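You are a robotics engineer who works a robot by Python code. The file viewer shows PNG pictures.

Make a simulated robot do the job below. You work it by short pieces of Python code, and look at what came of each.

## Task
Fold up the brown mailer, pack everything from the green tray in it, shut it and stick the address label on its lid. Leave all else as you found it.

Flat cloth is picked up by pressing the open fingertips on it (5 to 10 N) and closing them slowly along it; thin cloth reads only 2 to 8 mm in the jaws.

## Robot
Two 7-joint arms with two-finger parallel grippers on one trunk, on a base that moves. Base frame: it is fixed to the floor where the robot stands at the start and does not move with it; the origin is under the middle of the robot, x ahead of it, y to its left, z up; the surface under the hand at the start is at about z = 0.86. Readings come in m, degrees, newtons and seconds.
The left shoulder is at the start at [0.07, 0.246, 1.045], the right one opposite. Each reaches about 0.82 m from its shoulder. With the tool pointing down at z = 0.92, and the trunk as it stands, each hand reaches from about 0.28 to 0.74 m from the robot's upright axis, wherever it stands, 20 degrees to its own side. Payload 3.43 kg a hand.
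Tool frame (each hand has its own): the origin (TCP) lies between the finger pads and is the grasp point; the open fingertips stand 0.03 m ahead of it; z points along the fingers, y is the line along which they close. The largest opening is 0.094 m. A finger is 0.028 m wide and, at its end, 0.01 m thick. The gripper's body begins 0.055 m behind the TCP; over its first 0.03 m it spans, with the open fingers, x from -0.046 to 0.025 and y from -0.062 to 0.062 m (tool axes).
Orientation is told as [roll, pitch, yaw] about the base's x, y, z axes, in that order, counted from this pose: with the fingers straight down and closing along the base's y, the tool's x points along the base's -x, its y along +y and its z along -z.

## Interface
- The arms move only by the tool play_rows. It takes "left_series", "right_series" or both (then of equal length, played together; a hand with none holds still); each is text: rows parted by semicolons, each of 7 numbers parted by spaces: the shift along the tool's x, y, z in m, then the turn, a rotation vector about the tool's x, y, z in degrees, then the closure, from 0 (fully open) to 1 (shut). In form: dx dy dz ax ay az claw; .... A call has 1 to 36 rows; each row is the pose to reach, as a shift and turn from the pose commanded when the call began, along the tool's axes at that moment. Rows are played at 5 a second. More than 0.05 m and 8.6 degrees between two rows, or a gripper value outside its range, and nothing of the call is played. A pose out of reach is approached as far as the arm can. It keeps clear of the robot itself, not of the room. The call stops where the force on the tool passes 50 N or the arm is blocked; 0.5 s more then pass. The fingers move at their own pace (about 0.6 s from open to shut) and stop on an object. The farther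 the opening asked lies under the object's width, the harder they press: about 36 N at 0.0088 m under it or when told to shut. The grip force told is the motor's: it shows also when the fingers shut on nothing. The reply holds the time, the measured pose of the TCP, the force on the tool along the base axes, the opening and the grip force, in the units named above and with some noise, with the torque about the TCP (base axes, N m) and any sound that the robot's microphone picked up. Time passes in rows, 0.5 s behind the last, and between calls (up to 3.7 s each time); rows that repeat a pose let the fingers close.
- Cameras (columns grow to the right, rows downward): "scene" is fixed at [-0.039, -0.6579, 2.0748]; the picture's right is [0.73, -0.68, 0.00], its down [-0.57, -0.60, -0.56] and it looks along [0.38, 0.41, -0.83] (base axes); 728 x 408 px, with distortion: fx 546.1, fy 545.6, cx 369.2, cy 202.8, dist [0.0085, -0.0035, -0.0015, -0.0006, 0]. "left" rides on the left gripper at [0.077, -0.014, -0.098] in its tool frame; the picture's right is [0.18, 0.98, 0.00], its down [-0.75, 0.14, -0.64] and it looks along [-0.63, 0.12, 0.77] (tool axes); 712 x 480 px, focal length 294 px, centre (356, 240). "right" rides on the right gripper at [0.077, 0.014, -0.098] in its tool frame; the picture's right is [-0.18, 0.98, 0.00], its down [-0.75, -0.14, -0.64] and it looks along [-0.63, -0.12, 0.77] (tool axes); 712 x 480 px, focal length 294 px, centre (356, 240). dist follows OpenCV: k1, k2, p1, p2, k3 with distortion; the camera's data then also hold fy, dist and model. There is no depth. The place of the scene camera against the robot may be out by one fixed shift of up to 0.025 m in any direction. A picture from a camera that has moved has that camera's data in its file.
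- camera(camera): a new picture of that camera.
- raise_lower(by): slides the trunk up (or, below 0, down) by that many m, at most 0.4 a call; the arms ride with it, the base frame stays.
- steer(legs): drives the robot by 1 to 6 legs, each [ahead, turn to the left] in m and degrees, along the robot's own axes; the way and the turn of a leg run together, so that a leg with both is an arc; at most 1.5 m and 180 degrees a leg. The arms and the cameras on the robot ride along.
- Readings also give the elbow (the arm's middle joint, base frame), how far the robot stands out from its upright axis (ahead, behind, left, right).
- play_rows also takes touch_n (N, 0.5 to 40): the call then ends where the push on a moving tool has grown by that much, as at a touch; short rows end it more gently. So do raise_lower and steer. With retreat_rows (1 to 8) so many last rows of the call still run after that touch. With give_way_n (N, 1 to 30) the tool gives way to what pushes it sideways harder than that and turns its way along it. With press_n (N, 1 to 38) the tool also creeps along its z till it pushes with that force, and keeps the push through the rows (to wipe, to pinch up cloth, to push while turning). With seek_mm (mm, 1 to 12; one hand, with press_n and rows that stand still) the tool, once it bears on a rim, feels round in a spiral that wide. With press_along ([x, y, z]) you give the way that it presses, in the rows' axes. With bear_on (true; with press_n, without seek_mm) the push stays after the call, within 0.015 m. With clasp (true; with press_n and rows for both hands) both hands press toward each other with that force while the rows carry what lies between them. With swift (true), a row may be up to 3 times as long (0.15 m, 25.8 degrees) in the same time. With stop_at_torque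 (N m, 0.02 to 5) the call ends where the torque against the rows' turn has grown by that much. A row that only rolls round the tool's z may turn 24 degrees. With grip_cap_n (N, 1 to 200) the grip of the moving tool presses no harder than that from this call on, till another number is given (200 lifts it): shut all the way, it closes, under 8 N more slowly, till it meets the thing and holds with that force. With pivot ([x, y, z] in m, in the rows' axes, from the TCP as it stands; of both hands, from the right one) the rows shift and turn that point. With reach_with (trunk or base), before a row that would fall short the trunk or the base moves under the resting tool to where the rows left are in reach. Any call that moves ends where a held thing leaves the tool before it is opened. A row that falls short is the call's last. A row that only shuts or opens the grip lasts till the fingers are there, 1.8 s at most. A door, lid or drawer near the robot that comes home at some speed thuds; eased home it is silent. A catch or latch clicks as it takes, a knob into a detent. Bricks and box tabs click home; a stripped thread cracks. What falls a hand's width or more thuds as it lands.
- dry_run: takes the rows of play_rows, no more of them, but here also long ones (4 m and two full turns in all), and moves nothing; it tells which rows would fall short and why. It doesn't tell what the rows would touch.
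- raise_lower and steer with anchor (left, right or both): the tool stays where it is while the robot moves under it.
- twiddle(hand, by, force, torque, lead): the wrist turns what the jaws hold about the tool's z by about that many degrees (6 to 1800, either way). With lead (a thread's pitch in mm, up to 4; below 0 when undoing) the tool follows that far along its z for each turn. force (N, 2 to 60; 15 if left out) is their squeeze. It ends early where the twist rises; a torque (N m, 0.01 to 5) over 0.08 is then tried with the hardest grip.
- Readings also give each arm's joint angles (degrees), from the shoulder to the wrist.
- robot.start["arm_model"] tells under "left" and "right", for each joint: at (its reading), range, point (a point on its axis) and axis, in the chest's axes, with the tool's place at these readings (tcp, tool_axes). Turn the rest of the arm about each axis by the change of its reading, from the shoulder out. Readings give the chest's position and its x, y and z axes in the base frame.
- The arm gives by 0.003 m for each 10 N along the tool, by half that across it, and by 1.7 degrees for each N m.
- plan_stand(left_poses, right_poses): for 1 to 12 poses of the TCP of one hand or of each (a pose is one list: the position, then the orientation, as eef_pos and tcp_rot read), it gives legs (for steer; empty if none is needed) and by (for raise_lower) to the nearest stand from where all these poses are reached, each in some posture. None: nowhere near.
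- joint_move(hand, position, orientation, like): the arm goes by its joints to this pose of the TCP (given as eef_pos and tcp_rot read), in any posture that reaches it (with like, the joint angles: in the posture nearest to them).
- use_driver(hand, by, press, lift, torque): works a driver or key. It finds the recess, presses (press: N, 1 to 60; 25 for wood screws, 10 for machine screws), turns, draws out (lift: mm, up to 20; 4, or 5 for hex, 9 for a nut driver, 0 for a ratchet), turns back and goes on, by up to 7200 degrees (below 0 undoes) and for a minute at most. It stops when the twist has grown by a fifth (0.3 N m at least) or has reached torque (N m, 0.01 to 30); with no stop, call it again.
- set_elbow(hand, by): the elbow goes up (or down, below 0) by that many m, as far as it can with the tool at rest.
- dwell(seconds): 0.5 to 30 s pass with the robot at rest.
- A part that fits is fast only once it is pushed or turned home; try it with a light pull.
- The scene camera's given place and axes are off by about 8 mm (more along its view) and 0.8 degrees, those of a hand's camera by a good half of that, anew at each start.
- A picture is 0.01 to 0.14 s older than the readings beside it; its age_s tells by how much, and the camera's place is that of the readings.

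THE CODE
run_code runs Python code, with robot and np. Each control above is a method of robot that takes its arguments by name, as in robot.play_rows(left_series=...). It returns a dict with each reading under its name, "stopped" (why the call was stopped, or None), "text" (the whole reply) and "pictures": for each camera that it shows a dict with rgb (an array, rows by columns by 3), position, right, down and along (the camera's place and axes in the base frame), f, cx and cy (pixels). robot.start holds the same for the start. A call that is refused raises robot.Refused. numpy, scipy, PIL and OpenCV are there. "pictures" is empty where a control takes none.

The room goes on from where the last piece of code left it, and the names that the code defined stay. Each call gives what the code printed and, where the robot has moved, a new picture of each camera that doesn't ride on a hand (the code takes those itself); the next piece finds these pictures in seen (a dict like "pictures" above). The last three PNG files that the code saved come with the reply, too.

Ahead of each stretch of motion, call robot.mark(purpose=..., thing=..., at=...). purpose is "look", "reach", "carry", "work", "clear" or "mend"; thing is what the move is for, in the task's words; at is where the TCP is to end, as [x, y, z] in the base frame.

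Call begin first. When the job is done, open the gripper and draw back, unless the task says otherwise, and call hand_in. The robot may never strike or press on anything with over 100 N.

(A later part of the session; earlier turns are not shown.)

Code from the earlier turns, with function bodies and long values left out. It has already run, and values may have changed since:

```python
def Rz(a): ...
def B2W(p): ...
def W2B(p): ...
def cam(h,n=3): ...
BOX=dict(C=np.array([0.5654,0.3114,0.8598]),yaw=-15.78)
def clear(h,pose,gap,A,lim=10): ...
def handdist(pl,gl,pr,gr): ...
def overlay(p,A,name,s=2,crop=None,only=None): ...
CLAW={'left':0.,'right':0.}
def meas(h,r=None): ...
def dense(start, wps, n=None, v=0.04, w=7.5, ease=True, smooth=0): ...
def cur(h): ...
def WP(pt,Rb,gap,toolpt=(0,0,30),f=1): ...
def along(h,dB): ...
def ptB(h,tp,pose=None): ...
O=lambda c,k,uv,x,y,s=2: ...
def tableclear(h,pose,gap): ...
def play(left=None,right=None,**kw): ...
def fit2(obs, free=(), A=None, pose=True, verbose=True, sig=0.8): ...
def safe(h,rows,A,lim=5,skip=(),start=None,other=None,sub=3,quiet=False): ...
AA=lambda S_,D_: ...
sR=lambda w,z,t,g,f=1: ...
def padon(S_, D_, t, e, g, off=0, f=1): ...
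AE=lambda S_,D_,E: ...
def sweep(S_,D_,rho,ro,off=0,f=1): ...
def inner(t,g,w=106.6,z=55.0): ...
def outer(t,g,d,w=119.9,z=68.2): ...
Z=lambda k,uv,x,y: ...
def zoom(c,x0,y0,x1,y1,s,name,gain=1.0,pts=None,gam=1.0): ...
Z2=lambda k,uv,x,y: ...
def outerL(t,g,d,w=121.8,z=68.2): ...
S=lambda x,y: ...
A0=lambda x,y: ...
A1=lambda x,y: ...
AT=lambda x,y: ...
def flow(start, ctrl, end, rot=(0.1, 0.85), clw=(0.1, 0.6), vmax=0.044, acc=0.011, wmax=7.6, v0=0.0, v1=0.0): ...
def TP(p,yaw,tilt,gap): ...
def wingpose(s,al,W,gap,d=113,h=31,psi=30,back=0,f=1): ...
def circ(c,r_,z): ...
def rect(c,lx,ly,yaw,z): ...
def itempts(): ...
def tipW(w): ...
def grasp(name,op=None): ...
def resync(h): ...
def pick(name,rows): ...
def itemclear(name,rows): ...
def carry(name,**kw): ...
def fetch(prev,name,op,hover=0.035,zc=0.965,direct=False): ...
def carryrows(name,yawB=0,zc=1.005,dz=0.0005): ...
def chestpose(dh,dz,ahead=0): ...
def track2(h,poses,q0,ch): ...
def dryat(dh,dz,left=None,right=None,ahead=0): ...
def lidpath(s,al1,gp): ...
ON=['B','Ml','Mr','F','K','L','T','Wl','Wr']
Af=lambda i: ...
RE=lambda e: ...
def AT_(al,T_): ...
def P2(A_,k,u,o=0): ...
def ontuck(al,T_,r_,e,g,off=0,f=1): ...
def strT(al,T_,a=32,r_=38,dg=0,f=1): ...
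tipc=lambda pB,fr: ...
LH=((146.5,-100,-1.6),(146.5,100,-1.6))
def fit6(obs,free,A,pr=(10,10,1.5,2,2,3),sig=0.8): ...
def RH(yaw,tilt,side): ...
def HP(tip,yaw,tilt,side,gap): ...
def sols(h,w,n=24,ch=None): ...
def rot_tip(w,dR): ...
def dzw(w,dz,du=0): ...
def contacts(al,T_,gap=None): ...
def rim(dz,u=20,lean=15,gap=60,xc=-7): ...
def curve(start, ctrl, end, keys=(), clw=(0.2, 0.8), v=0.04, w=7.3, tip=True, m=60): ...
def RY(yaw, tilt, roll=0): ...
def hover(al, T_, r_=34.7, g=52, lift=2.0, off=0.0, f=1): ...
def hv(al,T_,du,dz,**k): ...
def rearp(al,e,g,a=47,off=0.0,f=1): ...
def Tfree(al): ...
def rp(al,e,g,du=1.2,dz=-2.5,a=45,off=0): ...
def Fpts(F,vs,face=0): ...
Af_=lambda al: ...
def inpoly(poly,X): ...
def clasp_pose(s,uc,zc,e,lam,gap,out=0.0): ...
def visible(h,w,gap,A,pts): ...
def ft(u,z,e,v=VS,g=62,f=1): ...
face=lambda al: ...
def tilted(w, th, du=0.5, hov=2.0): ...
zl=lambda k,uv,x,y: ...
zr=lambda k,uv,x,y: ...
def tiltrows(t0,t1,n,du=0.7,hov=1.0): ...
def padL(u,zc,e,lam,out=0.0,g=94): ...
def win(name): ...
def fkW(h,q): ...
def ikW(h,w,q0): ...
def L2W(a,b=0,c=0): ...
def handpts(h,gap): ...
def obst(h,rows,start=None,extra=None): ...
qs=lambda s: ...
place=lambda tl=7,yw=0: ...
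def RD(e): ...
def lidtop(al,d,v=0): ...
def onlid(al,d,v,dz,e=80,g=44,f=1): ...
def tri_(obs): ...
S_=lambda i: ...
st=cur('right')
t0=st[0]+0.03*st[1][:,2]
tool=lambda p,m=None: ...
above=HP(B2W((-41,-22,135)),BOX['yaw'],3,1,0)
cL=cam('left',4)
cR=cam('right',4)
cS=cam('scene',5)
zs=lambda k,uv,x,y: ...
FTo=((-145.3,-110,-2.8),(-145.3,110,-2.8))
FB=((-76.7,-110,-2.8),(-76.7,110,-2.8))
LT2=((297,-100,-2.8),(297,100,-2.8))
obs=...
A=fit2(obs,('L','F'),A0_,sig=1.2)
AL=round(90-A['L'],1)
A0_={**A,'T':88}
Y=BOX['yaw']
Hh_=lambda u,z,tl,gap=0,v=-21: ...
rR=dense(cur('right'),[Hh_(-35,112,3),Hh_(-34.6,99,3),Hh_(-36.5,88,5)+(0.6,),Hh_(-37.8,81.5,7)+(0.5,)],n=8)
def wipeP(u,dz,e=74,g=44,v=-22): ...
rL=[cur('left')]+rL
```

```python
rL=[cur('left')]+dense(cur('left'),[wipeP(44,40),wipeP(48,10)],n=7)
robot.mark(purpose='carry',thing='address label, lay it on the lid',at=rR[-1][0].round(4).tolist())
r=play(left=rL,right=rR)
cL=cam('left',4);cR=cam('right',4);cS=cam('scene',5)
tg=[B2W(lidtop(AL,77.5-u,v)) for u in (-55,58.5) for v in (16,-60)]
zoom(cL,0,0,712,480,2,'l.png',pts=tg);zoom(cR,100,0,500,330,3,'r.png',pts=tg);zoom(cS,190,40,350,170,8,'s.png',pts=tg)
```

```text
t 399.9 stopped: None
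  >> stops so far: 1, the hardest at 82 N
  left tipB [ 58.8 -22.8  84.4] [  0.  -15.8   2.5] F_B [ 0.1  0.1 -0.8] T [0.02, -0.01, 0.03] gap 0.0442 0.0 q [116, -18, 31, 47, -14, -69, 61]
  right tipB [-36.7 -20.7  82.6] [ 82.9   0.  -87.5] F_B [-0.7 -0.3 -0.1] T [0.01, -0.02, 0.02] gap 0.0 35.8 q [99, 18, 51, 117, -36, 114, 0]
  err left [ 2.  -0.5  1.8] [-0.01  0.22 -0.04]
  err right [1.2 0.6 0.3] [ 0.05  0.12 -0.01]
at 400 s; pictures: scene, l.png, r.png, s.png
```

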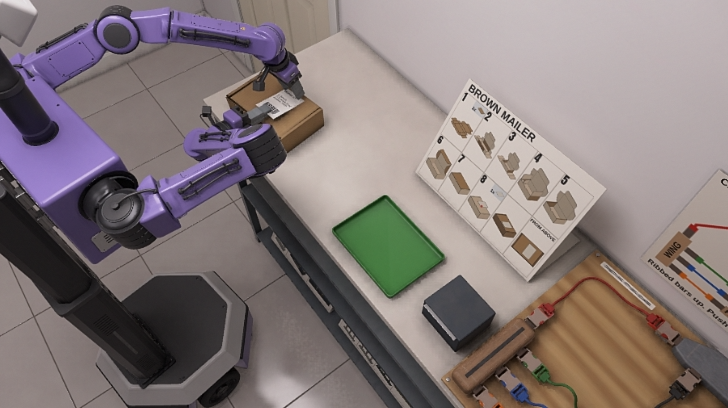

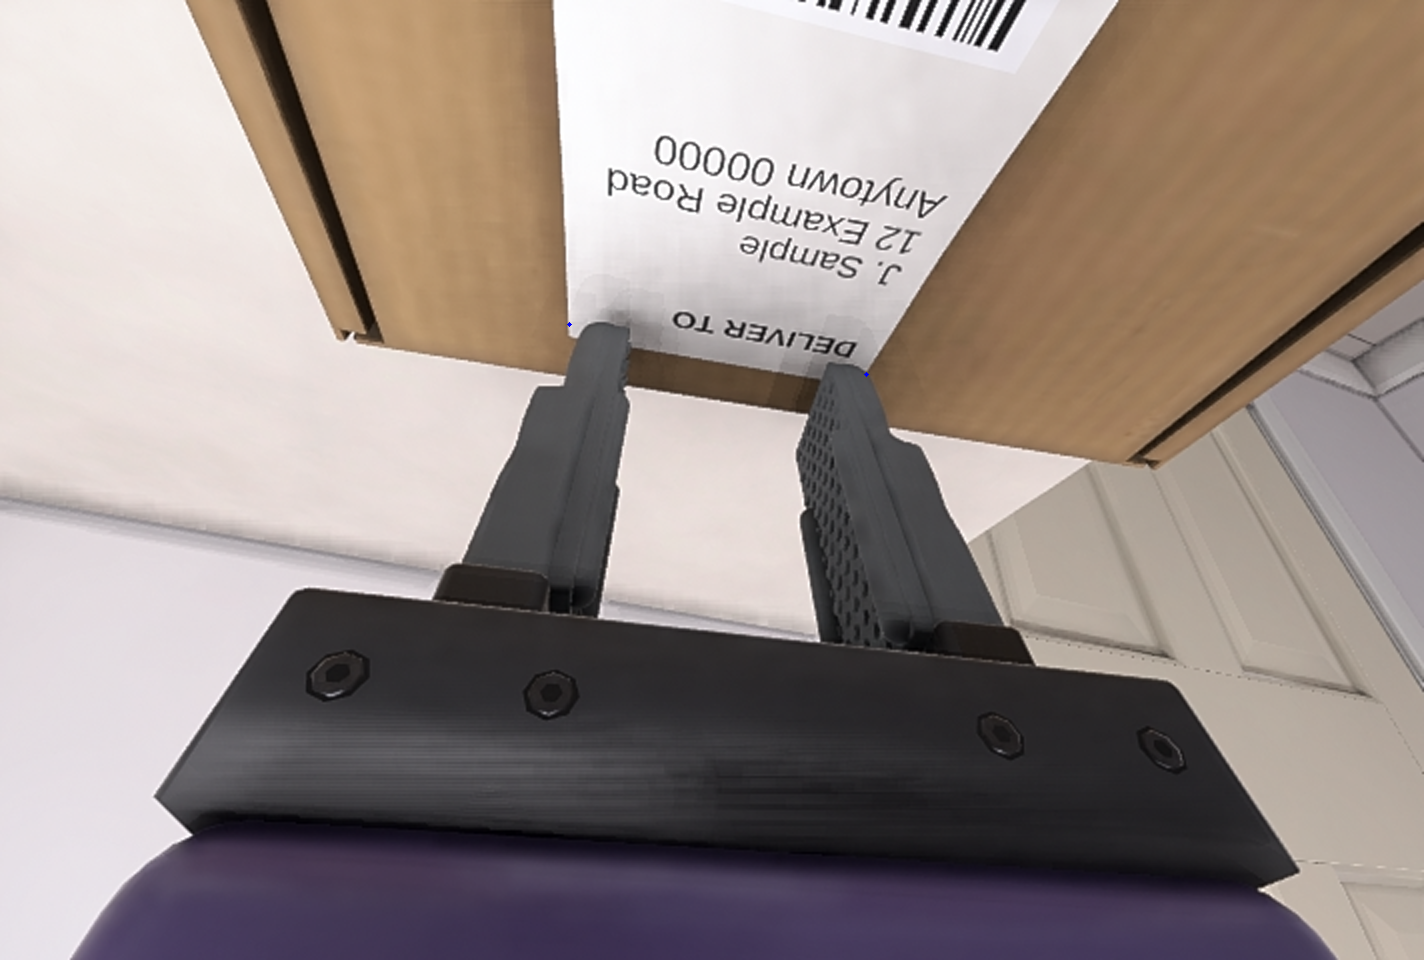

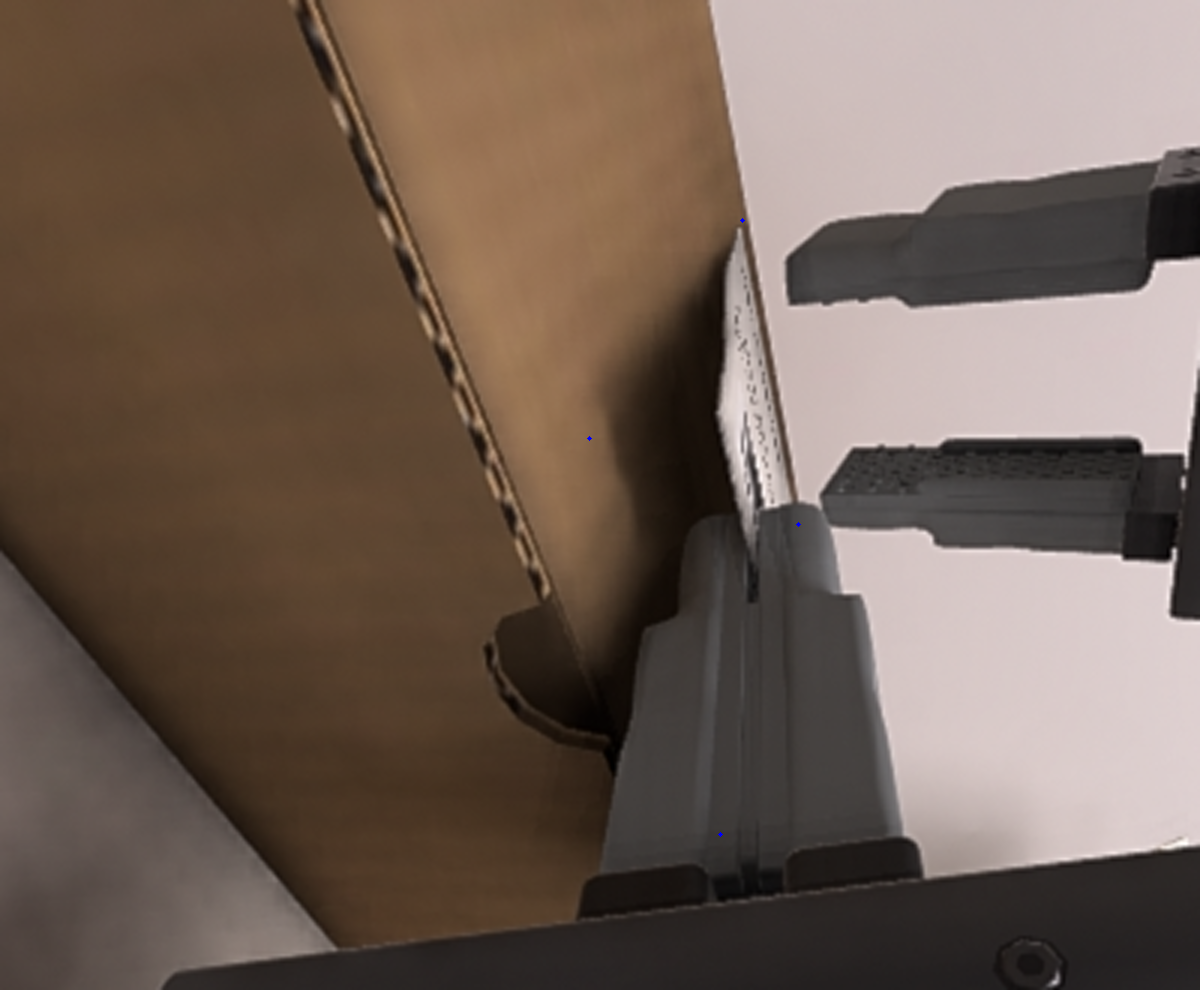

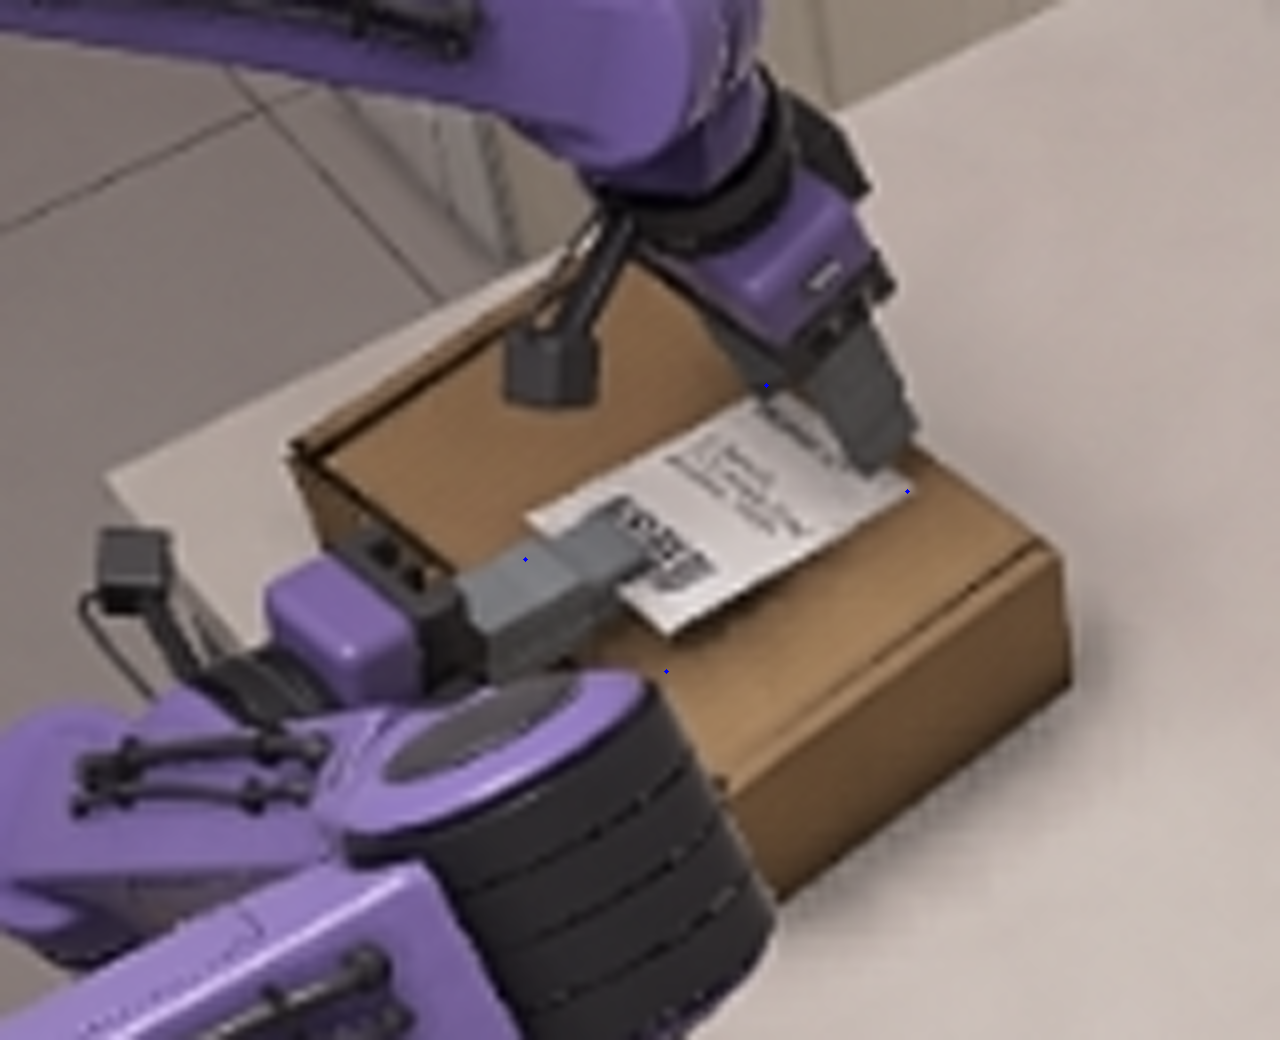

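```python
rL=[wipeP(50,6),wipeP(51,1.5)]+[wipeP(51,-0.5)]*4
robot.mark(purpose='work',thing='address label, press its far end on the lid',at=wipeP(51,0)[0].round(4).tolist())
r=play(left=rL,press_n=10,press_along=along('left',(0,0,-1)),bear_on=True)
print(ptB('left',(10,0,29.7)))
cL=cam('left',4);cR=cam('right',4)
zoom(cL,200,0,600,260,3,'l.png');zoom(cR,280,40,420,220,6,'r.png')
```

```text
t 401.4 stopped: None
  >> left_mean force: [-1.98, -0.88, 15.32]
  >> left_still pressing with: 10
  >> right_mean force: [3.92, 0.71, -1.32]
  >> stops so far: 1, the hardest at 82 N
  left tipB [ 59.1 -22.7  74.2] [ -0.1 -16.1   2.5] F_B [-1.3 -0.7 11.7] T [0.02, 0.12, 0.03] gap 0.0442 0.0 q [114, -18, 30, 46, -14, -68, 61]
  right tipB [-36.6 -20.7  82.9] [ 82.9   0.  -87.5] F_B [2.9 0.7 0.7] T [0.03, 0.04, -0.03] gap 0.0 35.8 q [99, 18, 51, 116, -36, 113, 0]
[ 49.5423 -22.2793  71.0999]
at 401 s; pictures: scene, l.png, r.png
```

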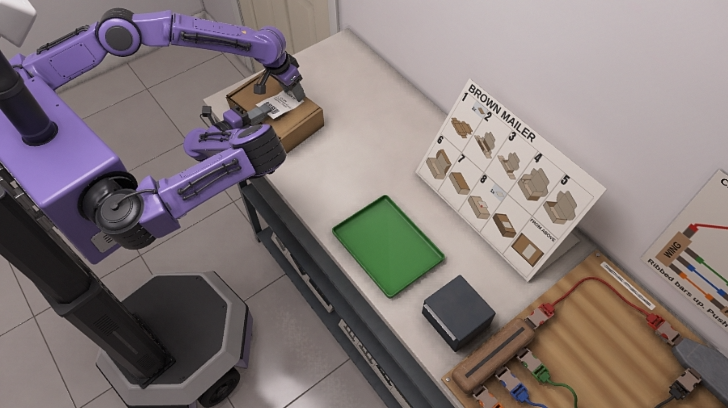

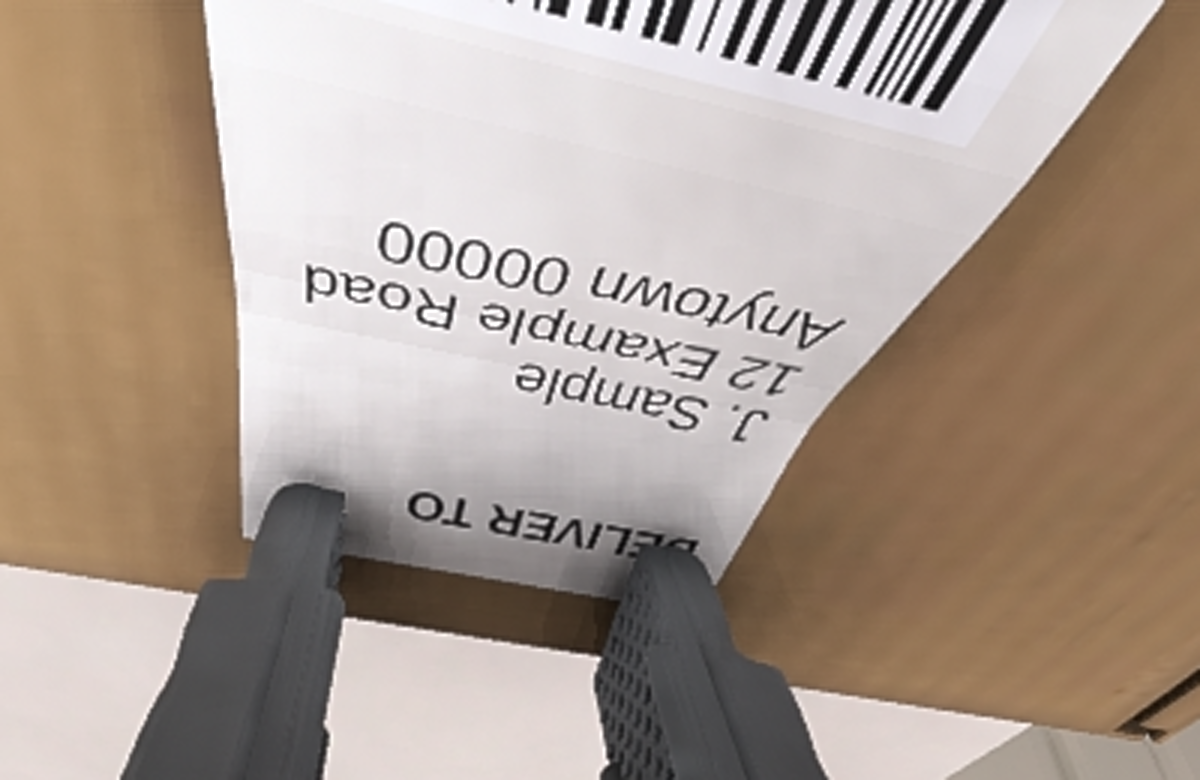

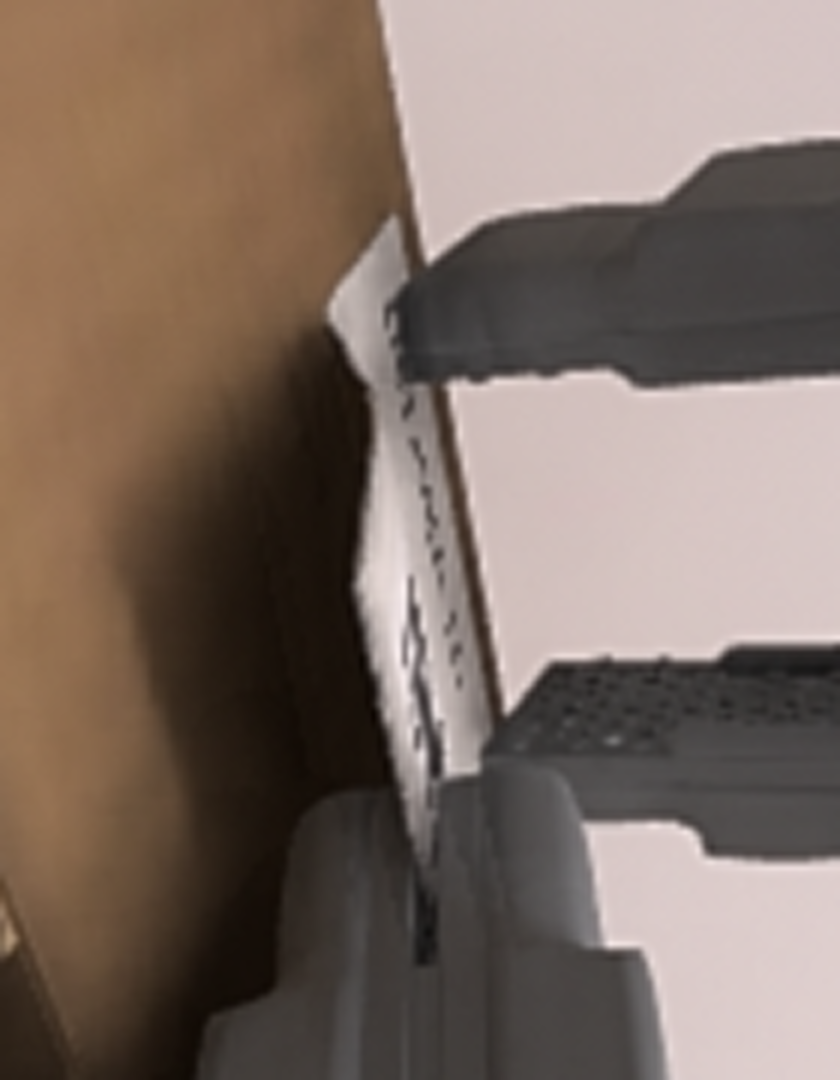

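```python
o1=Hh_(-37.5,84.5,7,7);o2=Hh_(-38.5,86,7,8)
stop=Hh_(-85.5,54,12,8)
rR=[o1,o2]+curve(o2,[B2W((-75,-21,92)),B2W((-106,-21,90)),B2W((-102,-21,54))],stop,[(0.4,o2[1])],v=0.02)
safe('right',rR,A0_,lim=8);print(tableclear('right',stop[:2],8),handdist(wipeP(-48,0)[:2],44,stop[:2],8),len(rR));play(right=rR,dry=True)
robot.mark(purpose='clear',thing='address label',at=stop[0].round(4).tolist())
r=play(right=rR)
cL=cam('left',4);cR=cam('right',4);cS=cam('scene',5)
zoom(cL,0,0,712,480,2,'l.png',pts=tg);overlay(cR,A0_,'r.png',2,only=ON);zoom(cS,190,40,350,170,8,'s.png',pts=tg)
```

```text
9 rows [((0.2, np.float64(9.0), 8), ('f+', 'F')), ((1.4, np.float64(0.3), 8), ('F-', 'F')), ((3.9, np.float64(0.3), 8), ('F-', 'L')), ((3.9, np.float64(0.3), 8), ('f-', 'L')), ((4.3, np.float64(0.3), 8), ('F-', 'T')), ((5.4, np.float64(9.0), 8), ('f-', 'F'))]
(37.2, 'body') (19.4, 'cam', 'body') 9
dry 9 rows: every row is in reach
t 403.8 stopped: None
  >> left_still pressing with: 10
  >> stops so far: 1, the hardest at 82 N
  left tipB [ 59.1 -22.7  74.2] [ -0.2 -16.3   2.6] F_B [1.  0.1 8.5] T [0.07, 0.04, 0.01] gap 0.0442 0.1 q [114, -18, 30, 46, -15, -67, 61]
  right tipB [-88.5 -22.4  55.5] [ 78.2  -0.1 -87.6] F_B [-4.7  1.2  2. ] T [-0.03, -0.08, -0.01] gap 0.0083 0.7 q [98, 15, 48, 123, -36, 122, -1]
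  err right [-2.6 -0.7  1.3] [-0.05 -0.22 -0.11]
at 404 s; pictures: scene, l.png, r.png, s.png
```

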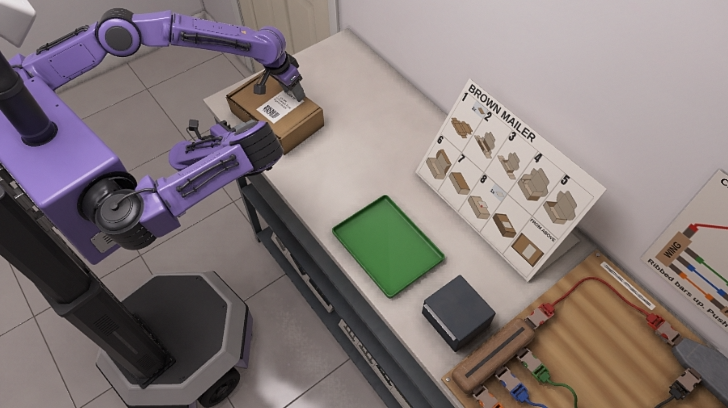

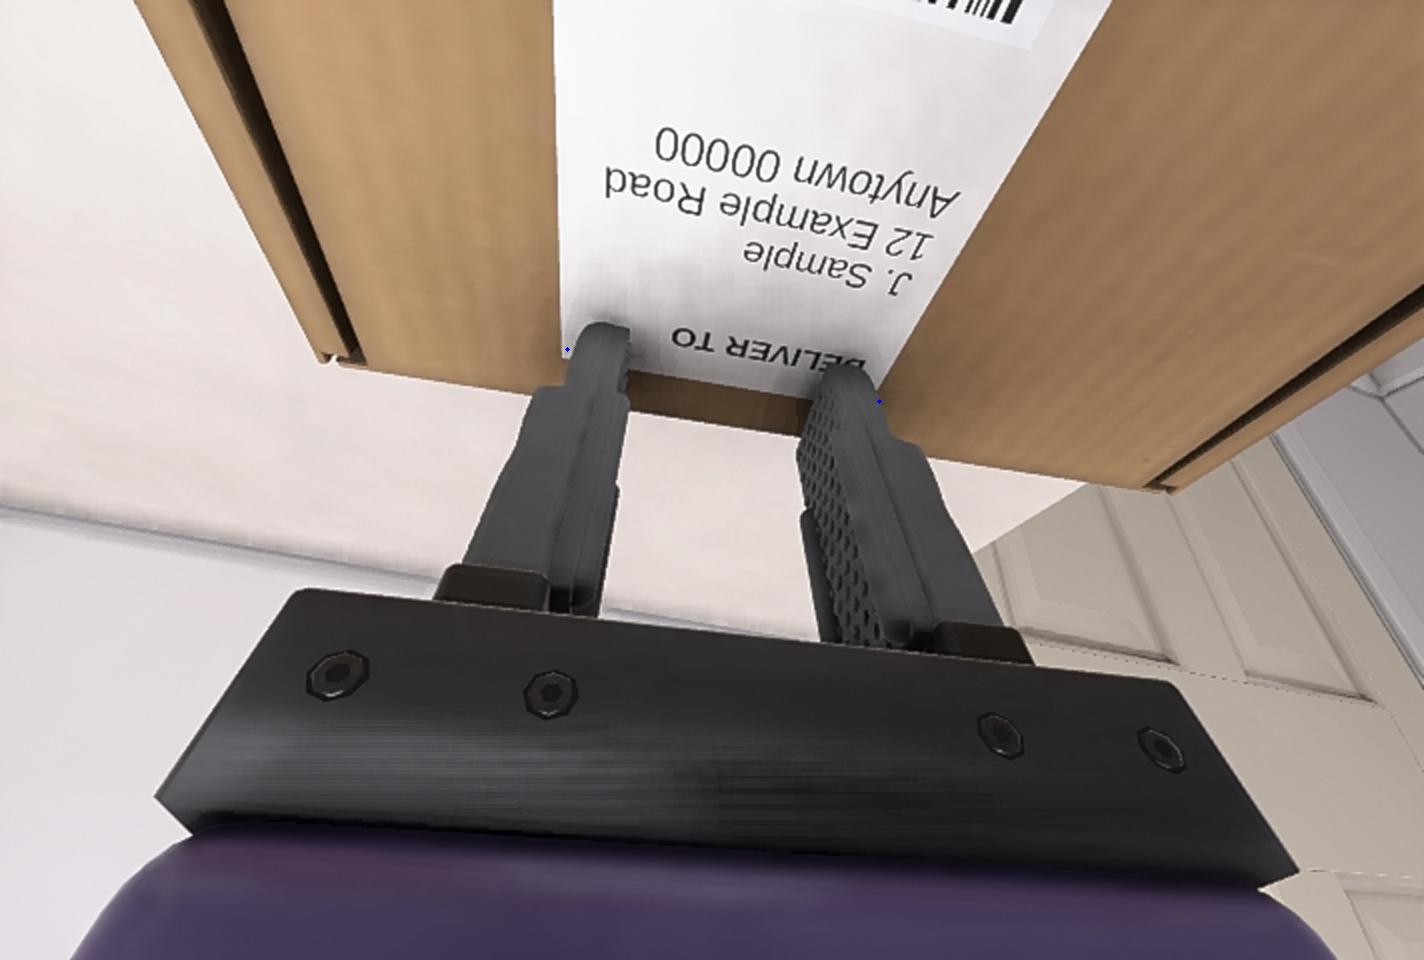

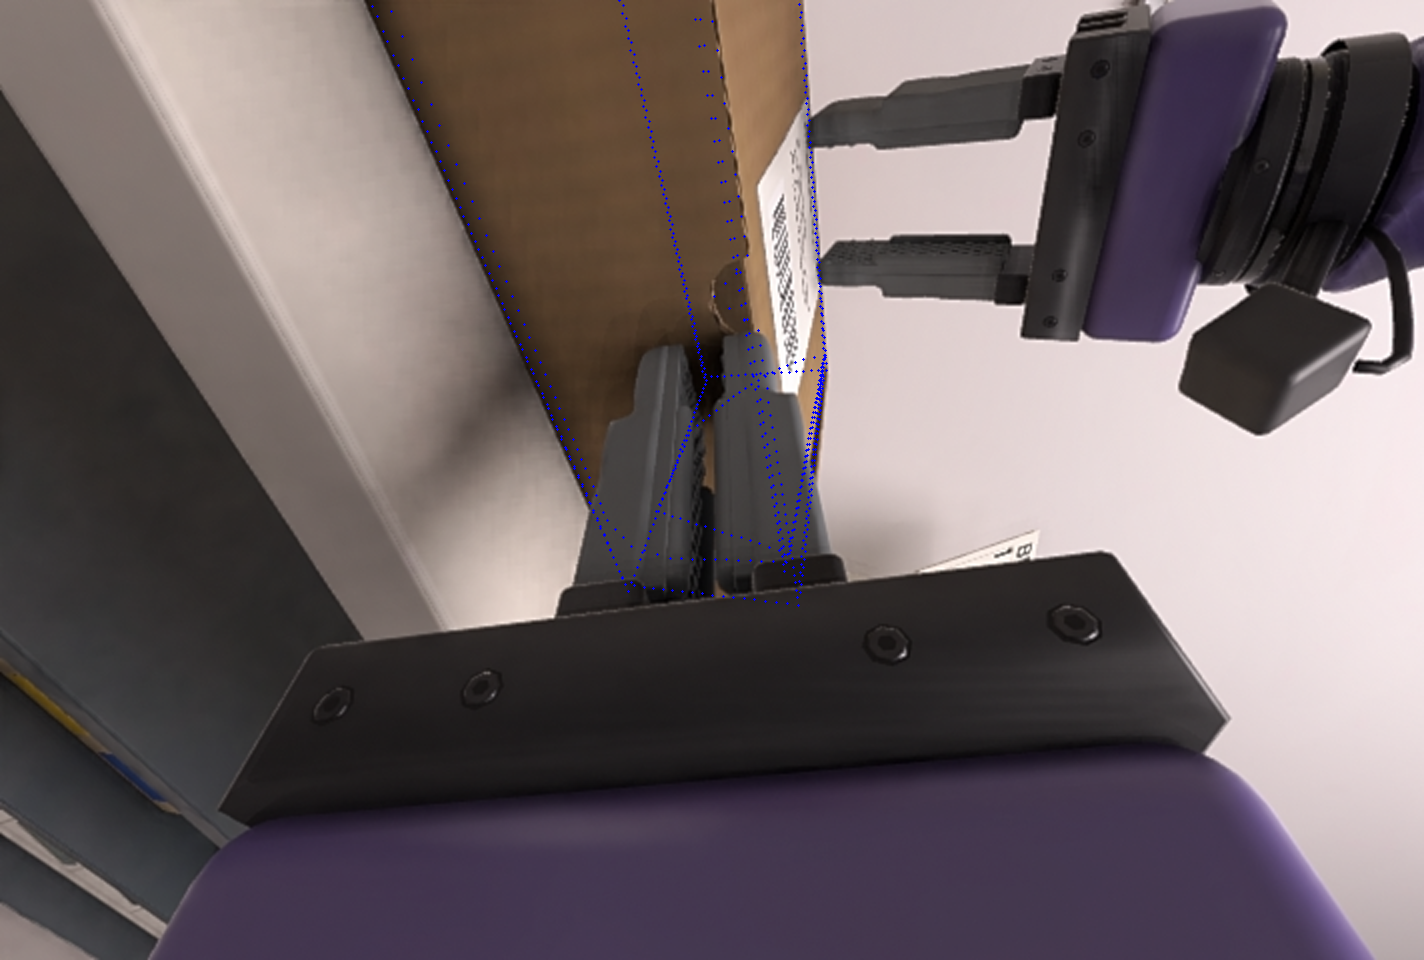

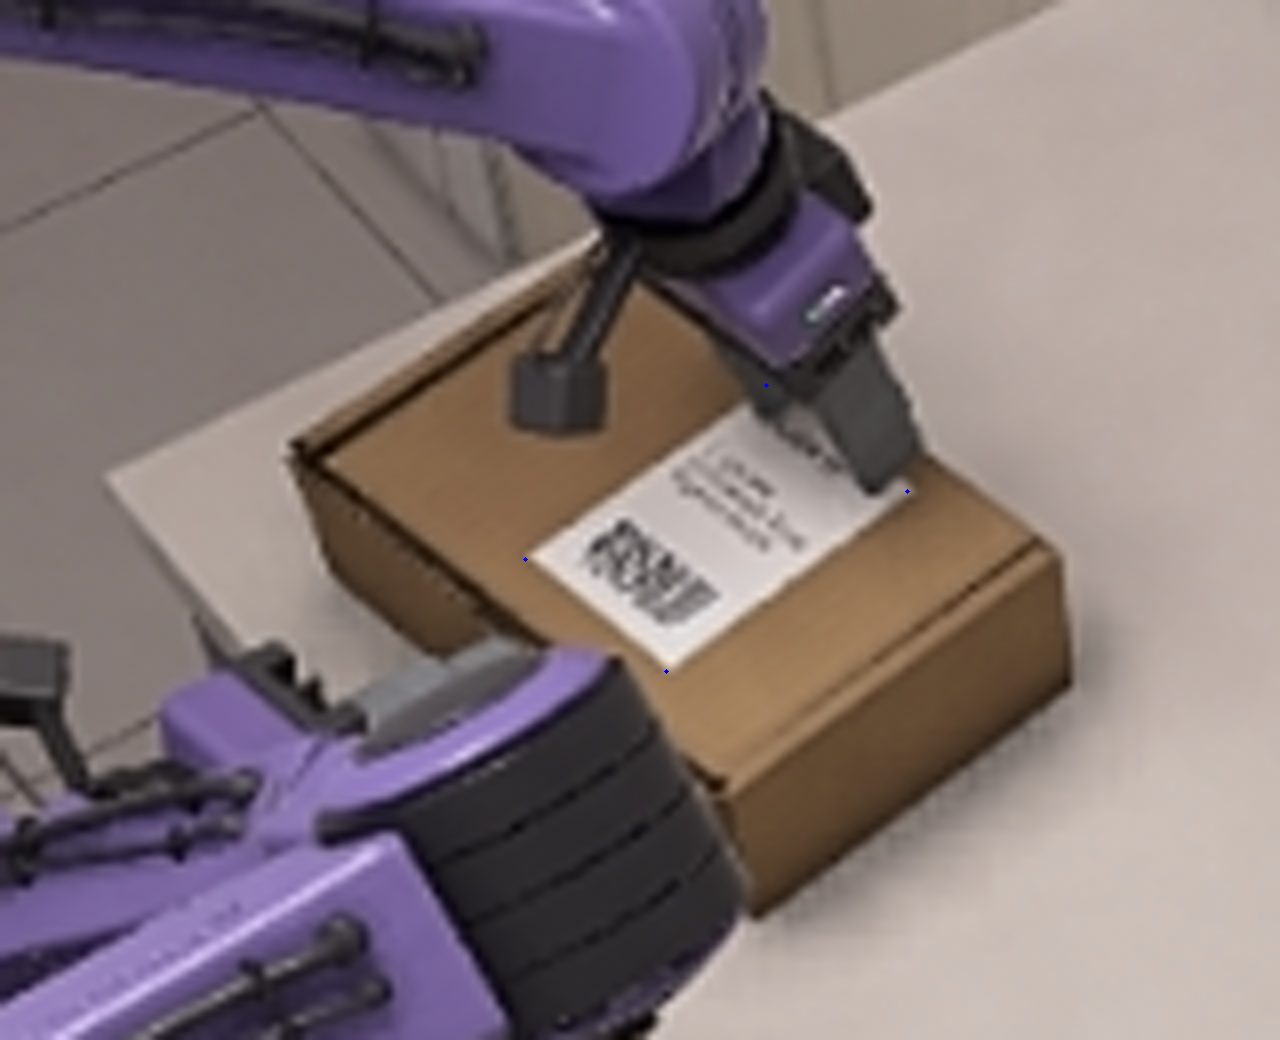

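```python
c0=cur('left');dB=lidtop(AL,77.5+46)-lidtop(AL,77.5-49.5);endW=(c0[0]+Rz(BOX['yaw'])@dB/1000,c0[1],c0[2])
rL=dense(c0,[endW],n=12)+[endW]
play(left=rL,dry=True)
robot.mark(purpose='work',thing='address label, wipe it down',at=endW[0].round(4).tolist())
r=play(left=rL,press_n=10,press_along=along('left',(0,0,-1)),bear_on=True)
print(ptB('left',(10,0,29.7)))
cL=cam('left',4);cR=cam('right',4);cS=cam('scene',5)
overlay(cL,A0_,'l.png',2,only=ON);overlay(cR,A0_,'r.png',2,only=ON);zoom(cS,190,40,350,170,8,'s.png',pts=tg)
```

```text
dry 13 rows: every row is in reach
t 406.8 stopped: None
  >> left_still pressing with: 10
  >> stops so far: 1, the hardest at 82 N
  left tipB [-33.  -22.8  72.1] [ -0.1 -16.8   2.5] F_B [ 5.1 -0.1 10.7] T [0.14, -0.13, -0.1] gap 0.0442 0.1 q [134, -18, 31, 80, -18, -49, 67]
  right tipB [-89.3 -22.1  56. ] [ 78.2  -0.1 -87.6] F_B [-4.7 -1.   0.9] T [0.01, -0.06, 0.0] gap 0.0082 0.5 q [98, 15, 48, 123, -36, 122, -1]
[-42.0749 -22.6142  68.9644]
at 407 s; pictures: scene, l.png, r.png, s.png
```

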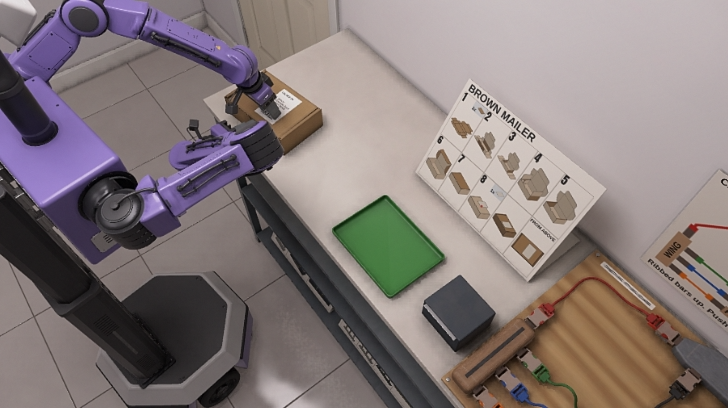

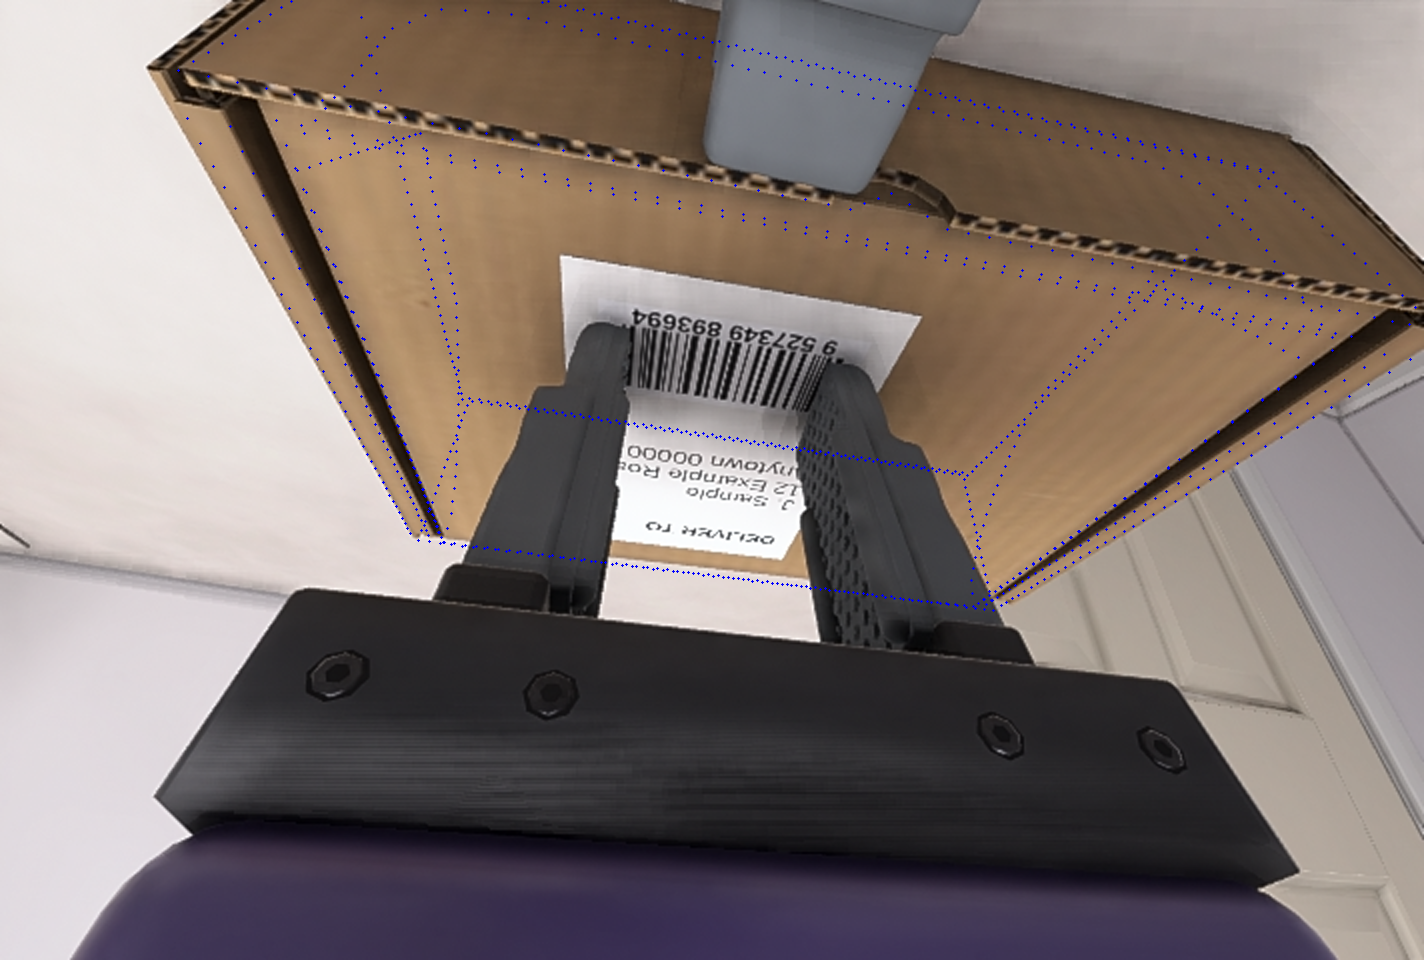

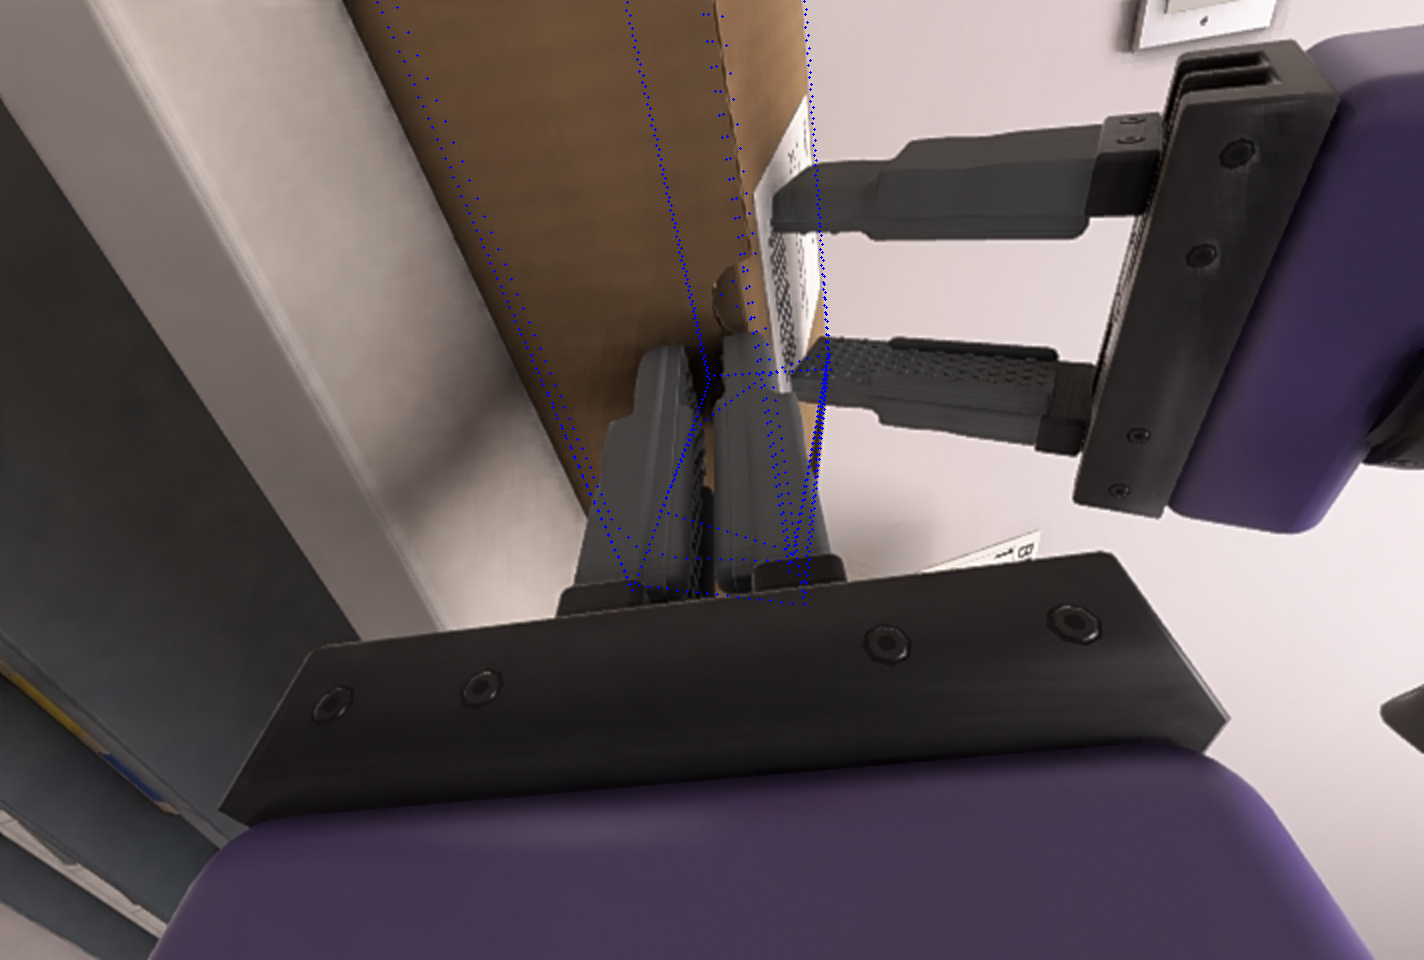

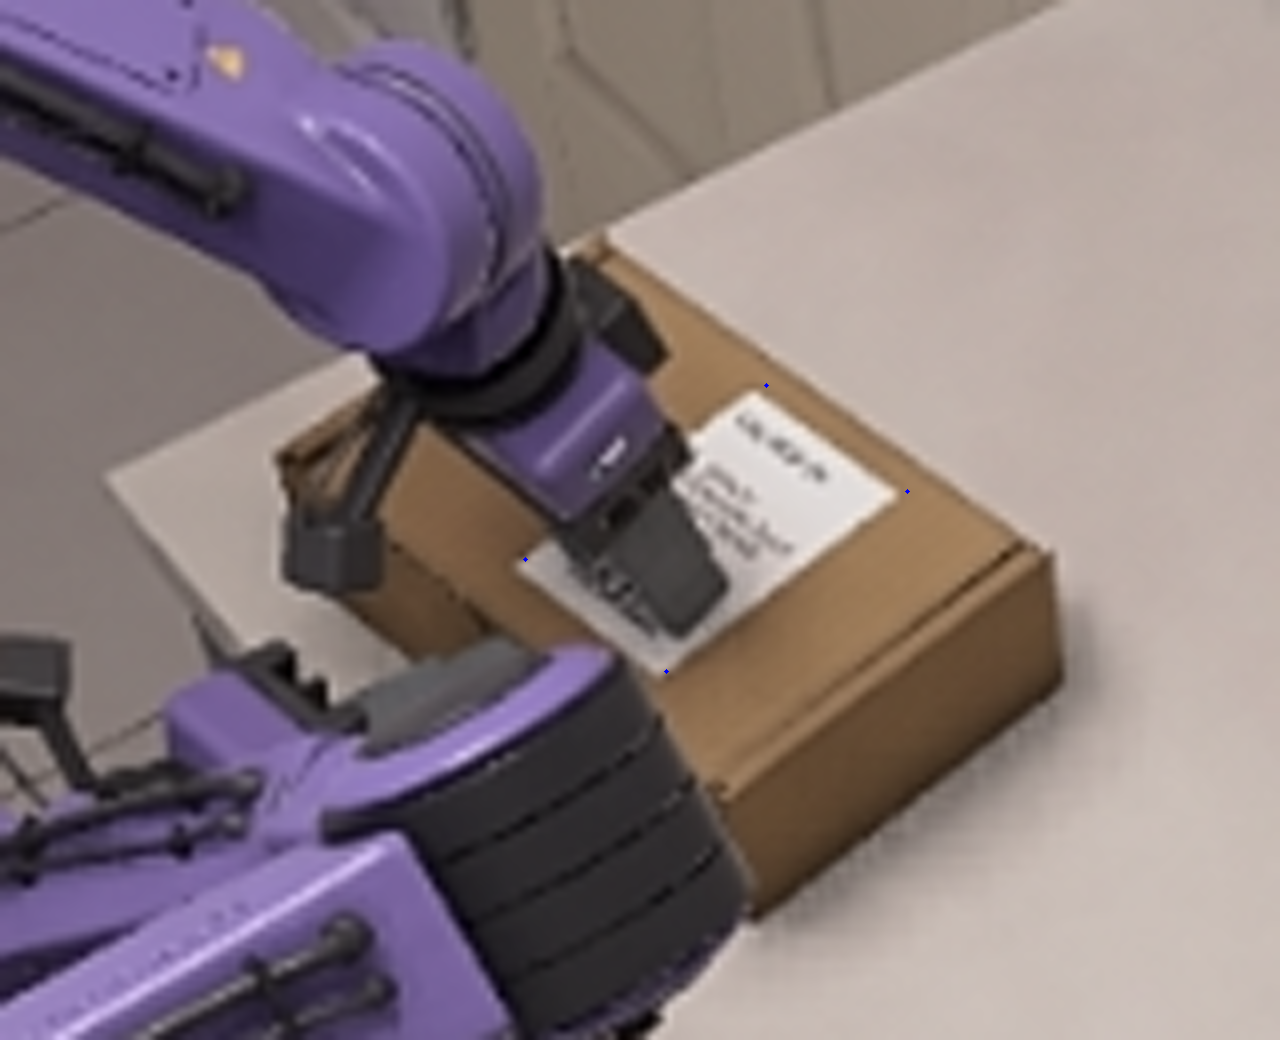

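```python
c0=cur('left');endW=(c0[0]+Rz(BOX['yaw'])@np.array([-0.0145,0,-0.0005]),c0[1],c0[2])
r=play(left=dense(c0,[endW],n=3)+[endW],press_n=10,press_along=along('left',(0,0,-1)))
print(ptB('left',(10,0,29.7)))
cL=cam('left',3);zoom(cL,0,0,712,480,2,'l.png')
BOX['C']=BOX['C']+Rz(BOX['yaw'])@np.array([-0.007,0,0]);A0_={**A0_,'F':90}
eL=WP((-70,110,200),RD(78),94)[:3];eR=Hh_(-105,165,14,94,v=-175)
tL=ptB('left',(0,0,30));tR=ptB('right',(0,0,30))
rL=curve(cur('left'),[B2W(tL+[2,0,70])],eL,clw=(0.3,0.9),v=0.03)
rR=curve(cur('right'),[B2W(tR+[-30,-8,2]),B2W(tR+[-28,-110,40])],eR,clw=(0.5,0.95),v=0.03)
safe('right',rR[1:],A0_,lim=12,start=rR[1],other=rL[3]);print(obst('right',rR),min(handdist(a[:2],60,b[:2],40)[0] for a,b in zip(rL,rR)))
play(left=rL,right=rR,dry=True)
```

```text
t 408.0 stopped: None
  >> stops so far: 1, the hardest at 82 N
  left tipB [-47.5 -23.   70.9] [  0.  -16.7   2.4] F_B [ 5.2 -1.3 10.1] T [0.17, -0.18, -0.14] gap 0.0441 0.1 q [136, -16, 33, 84, -21, -48, 70]
  right tipB [-89.2 -22.1  56. ] [ 78.2  -0.1 -87.6] F_B [-4.3 -0.1  0.7] T [0.01, -0.06, 0.01] gap 0.0088 0.1 q [98, 15, 48, 123, -36, 122, -1]
[-56.6301 -22.6981  68.1992]
8 rows []
{'disp': (497, 'motor', 9), 'label': (508, 'motor', 9), 'tray': (228, 'F-', 9), 'table': (42, 'f-', 0.5), 'sheet': (332, 'f+', 9), 'board': (622, 'motor', 9)} 24.6
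dry 9 rows: right hand would fall short: row 6, 7, 8, 9 (row 6: joint 4 at its end (1 is at the shoulder); short by 0.016 m and 0.0 degrees; the last pose is in reach with the trunk moved by 0.1 m; with reach_with the robot looks for a place from which the rows are in reach)
at 408 s; pictures: scene, l.png
```

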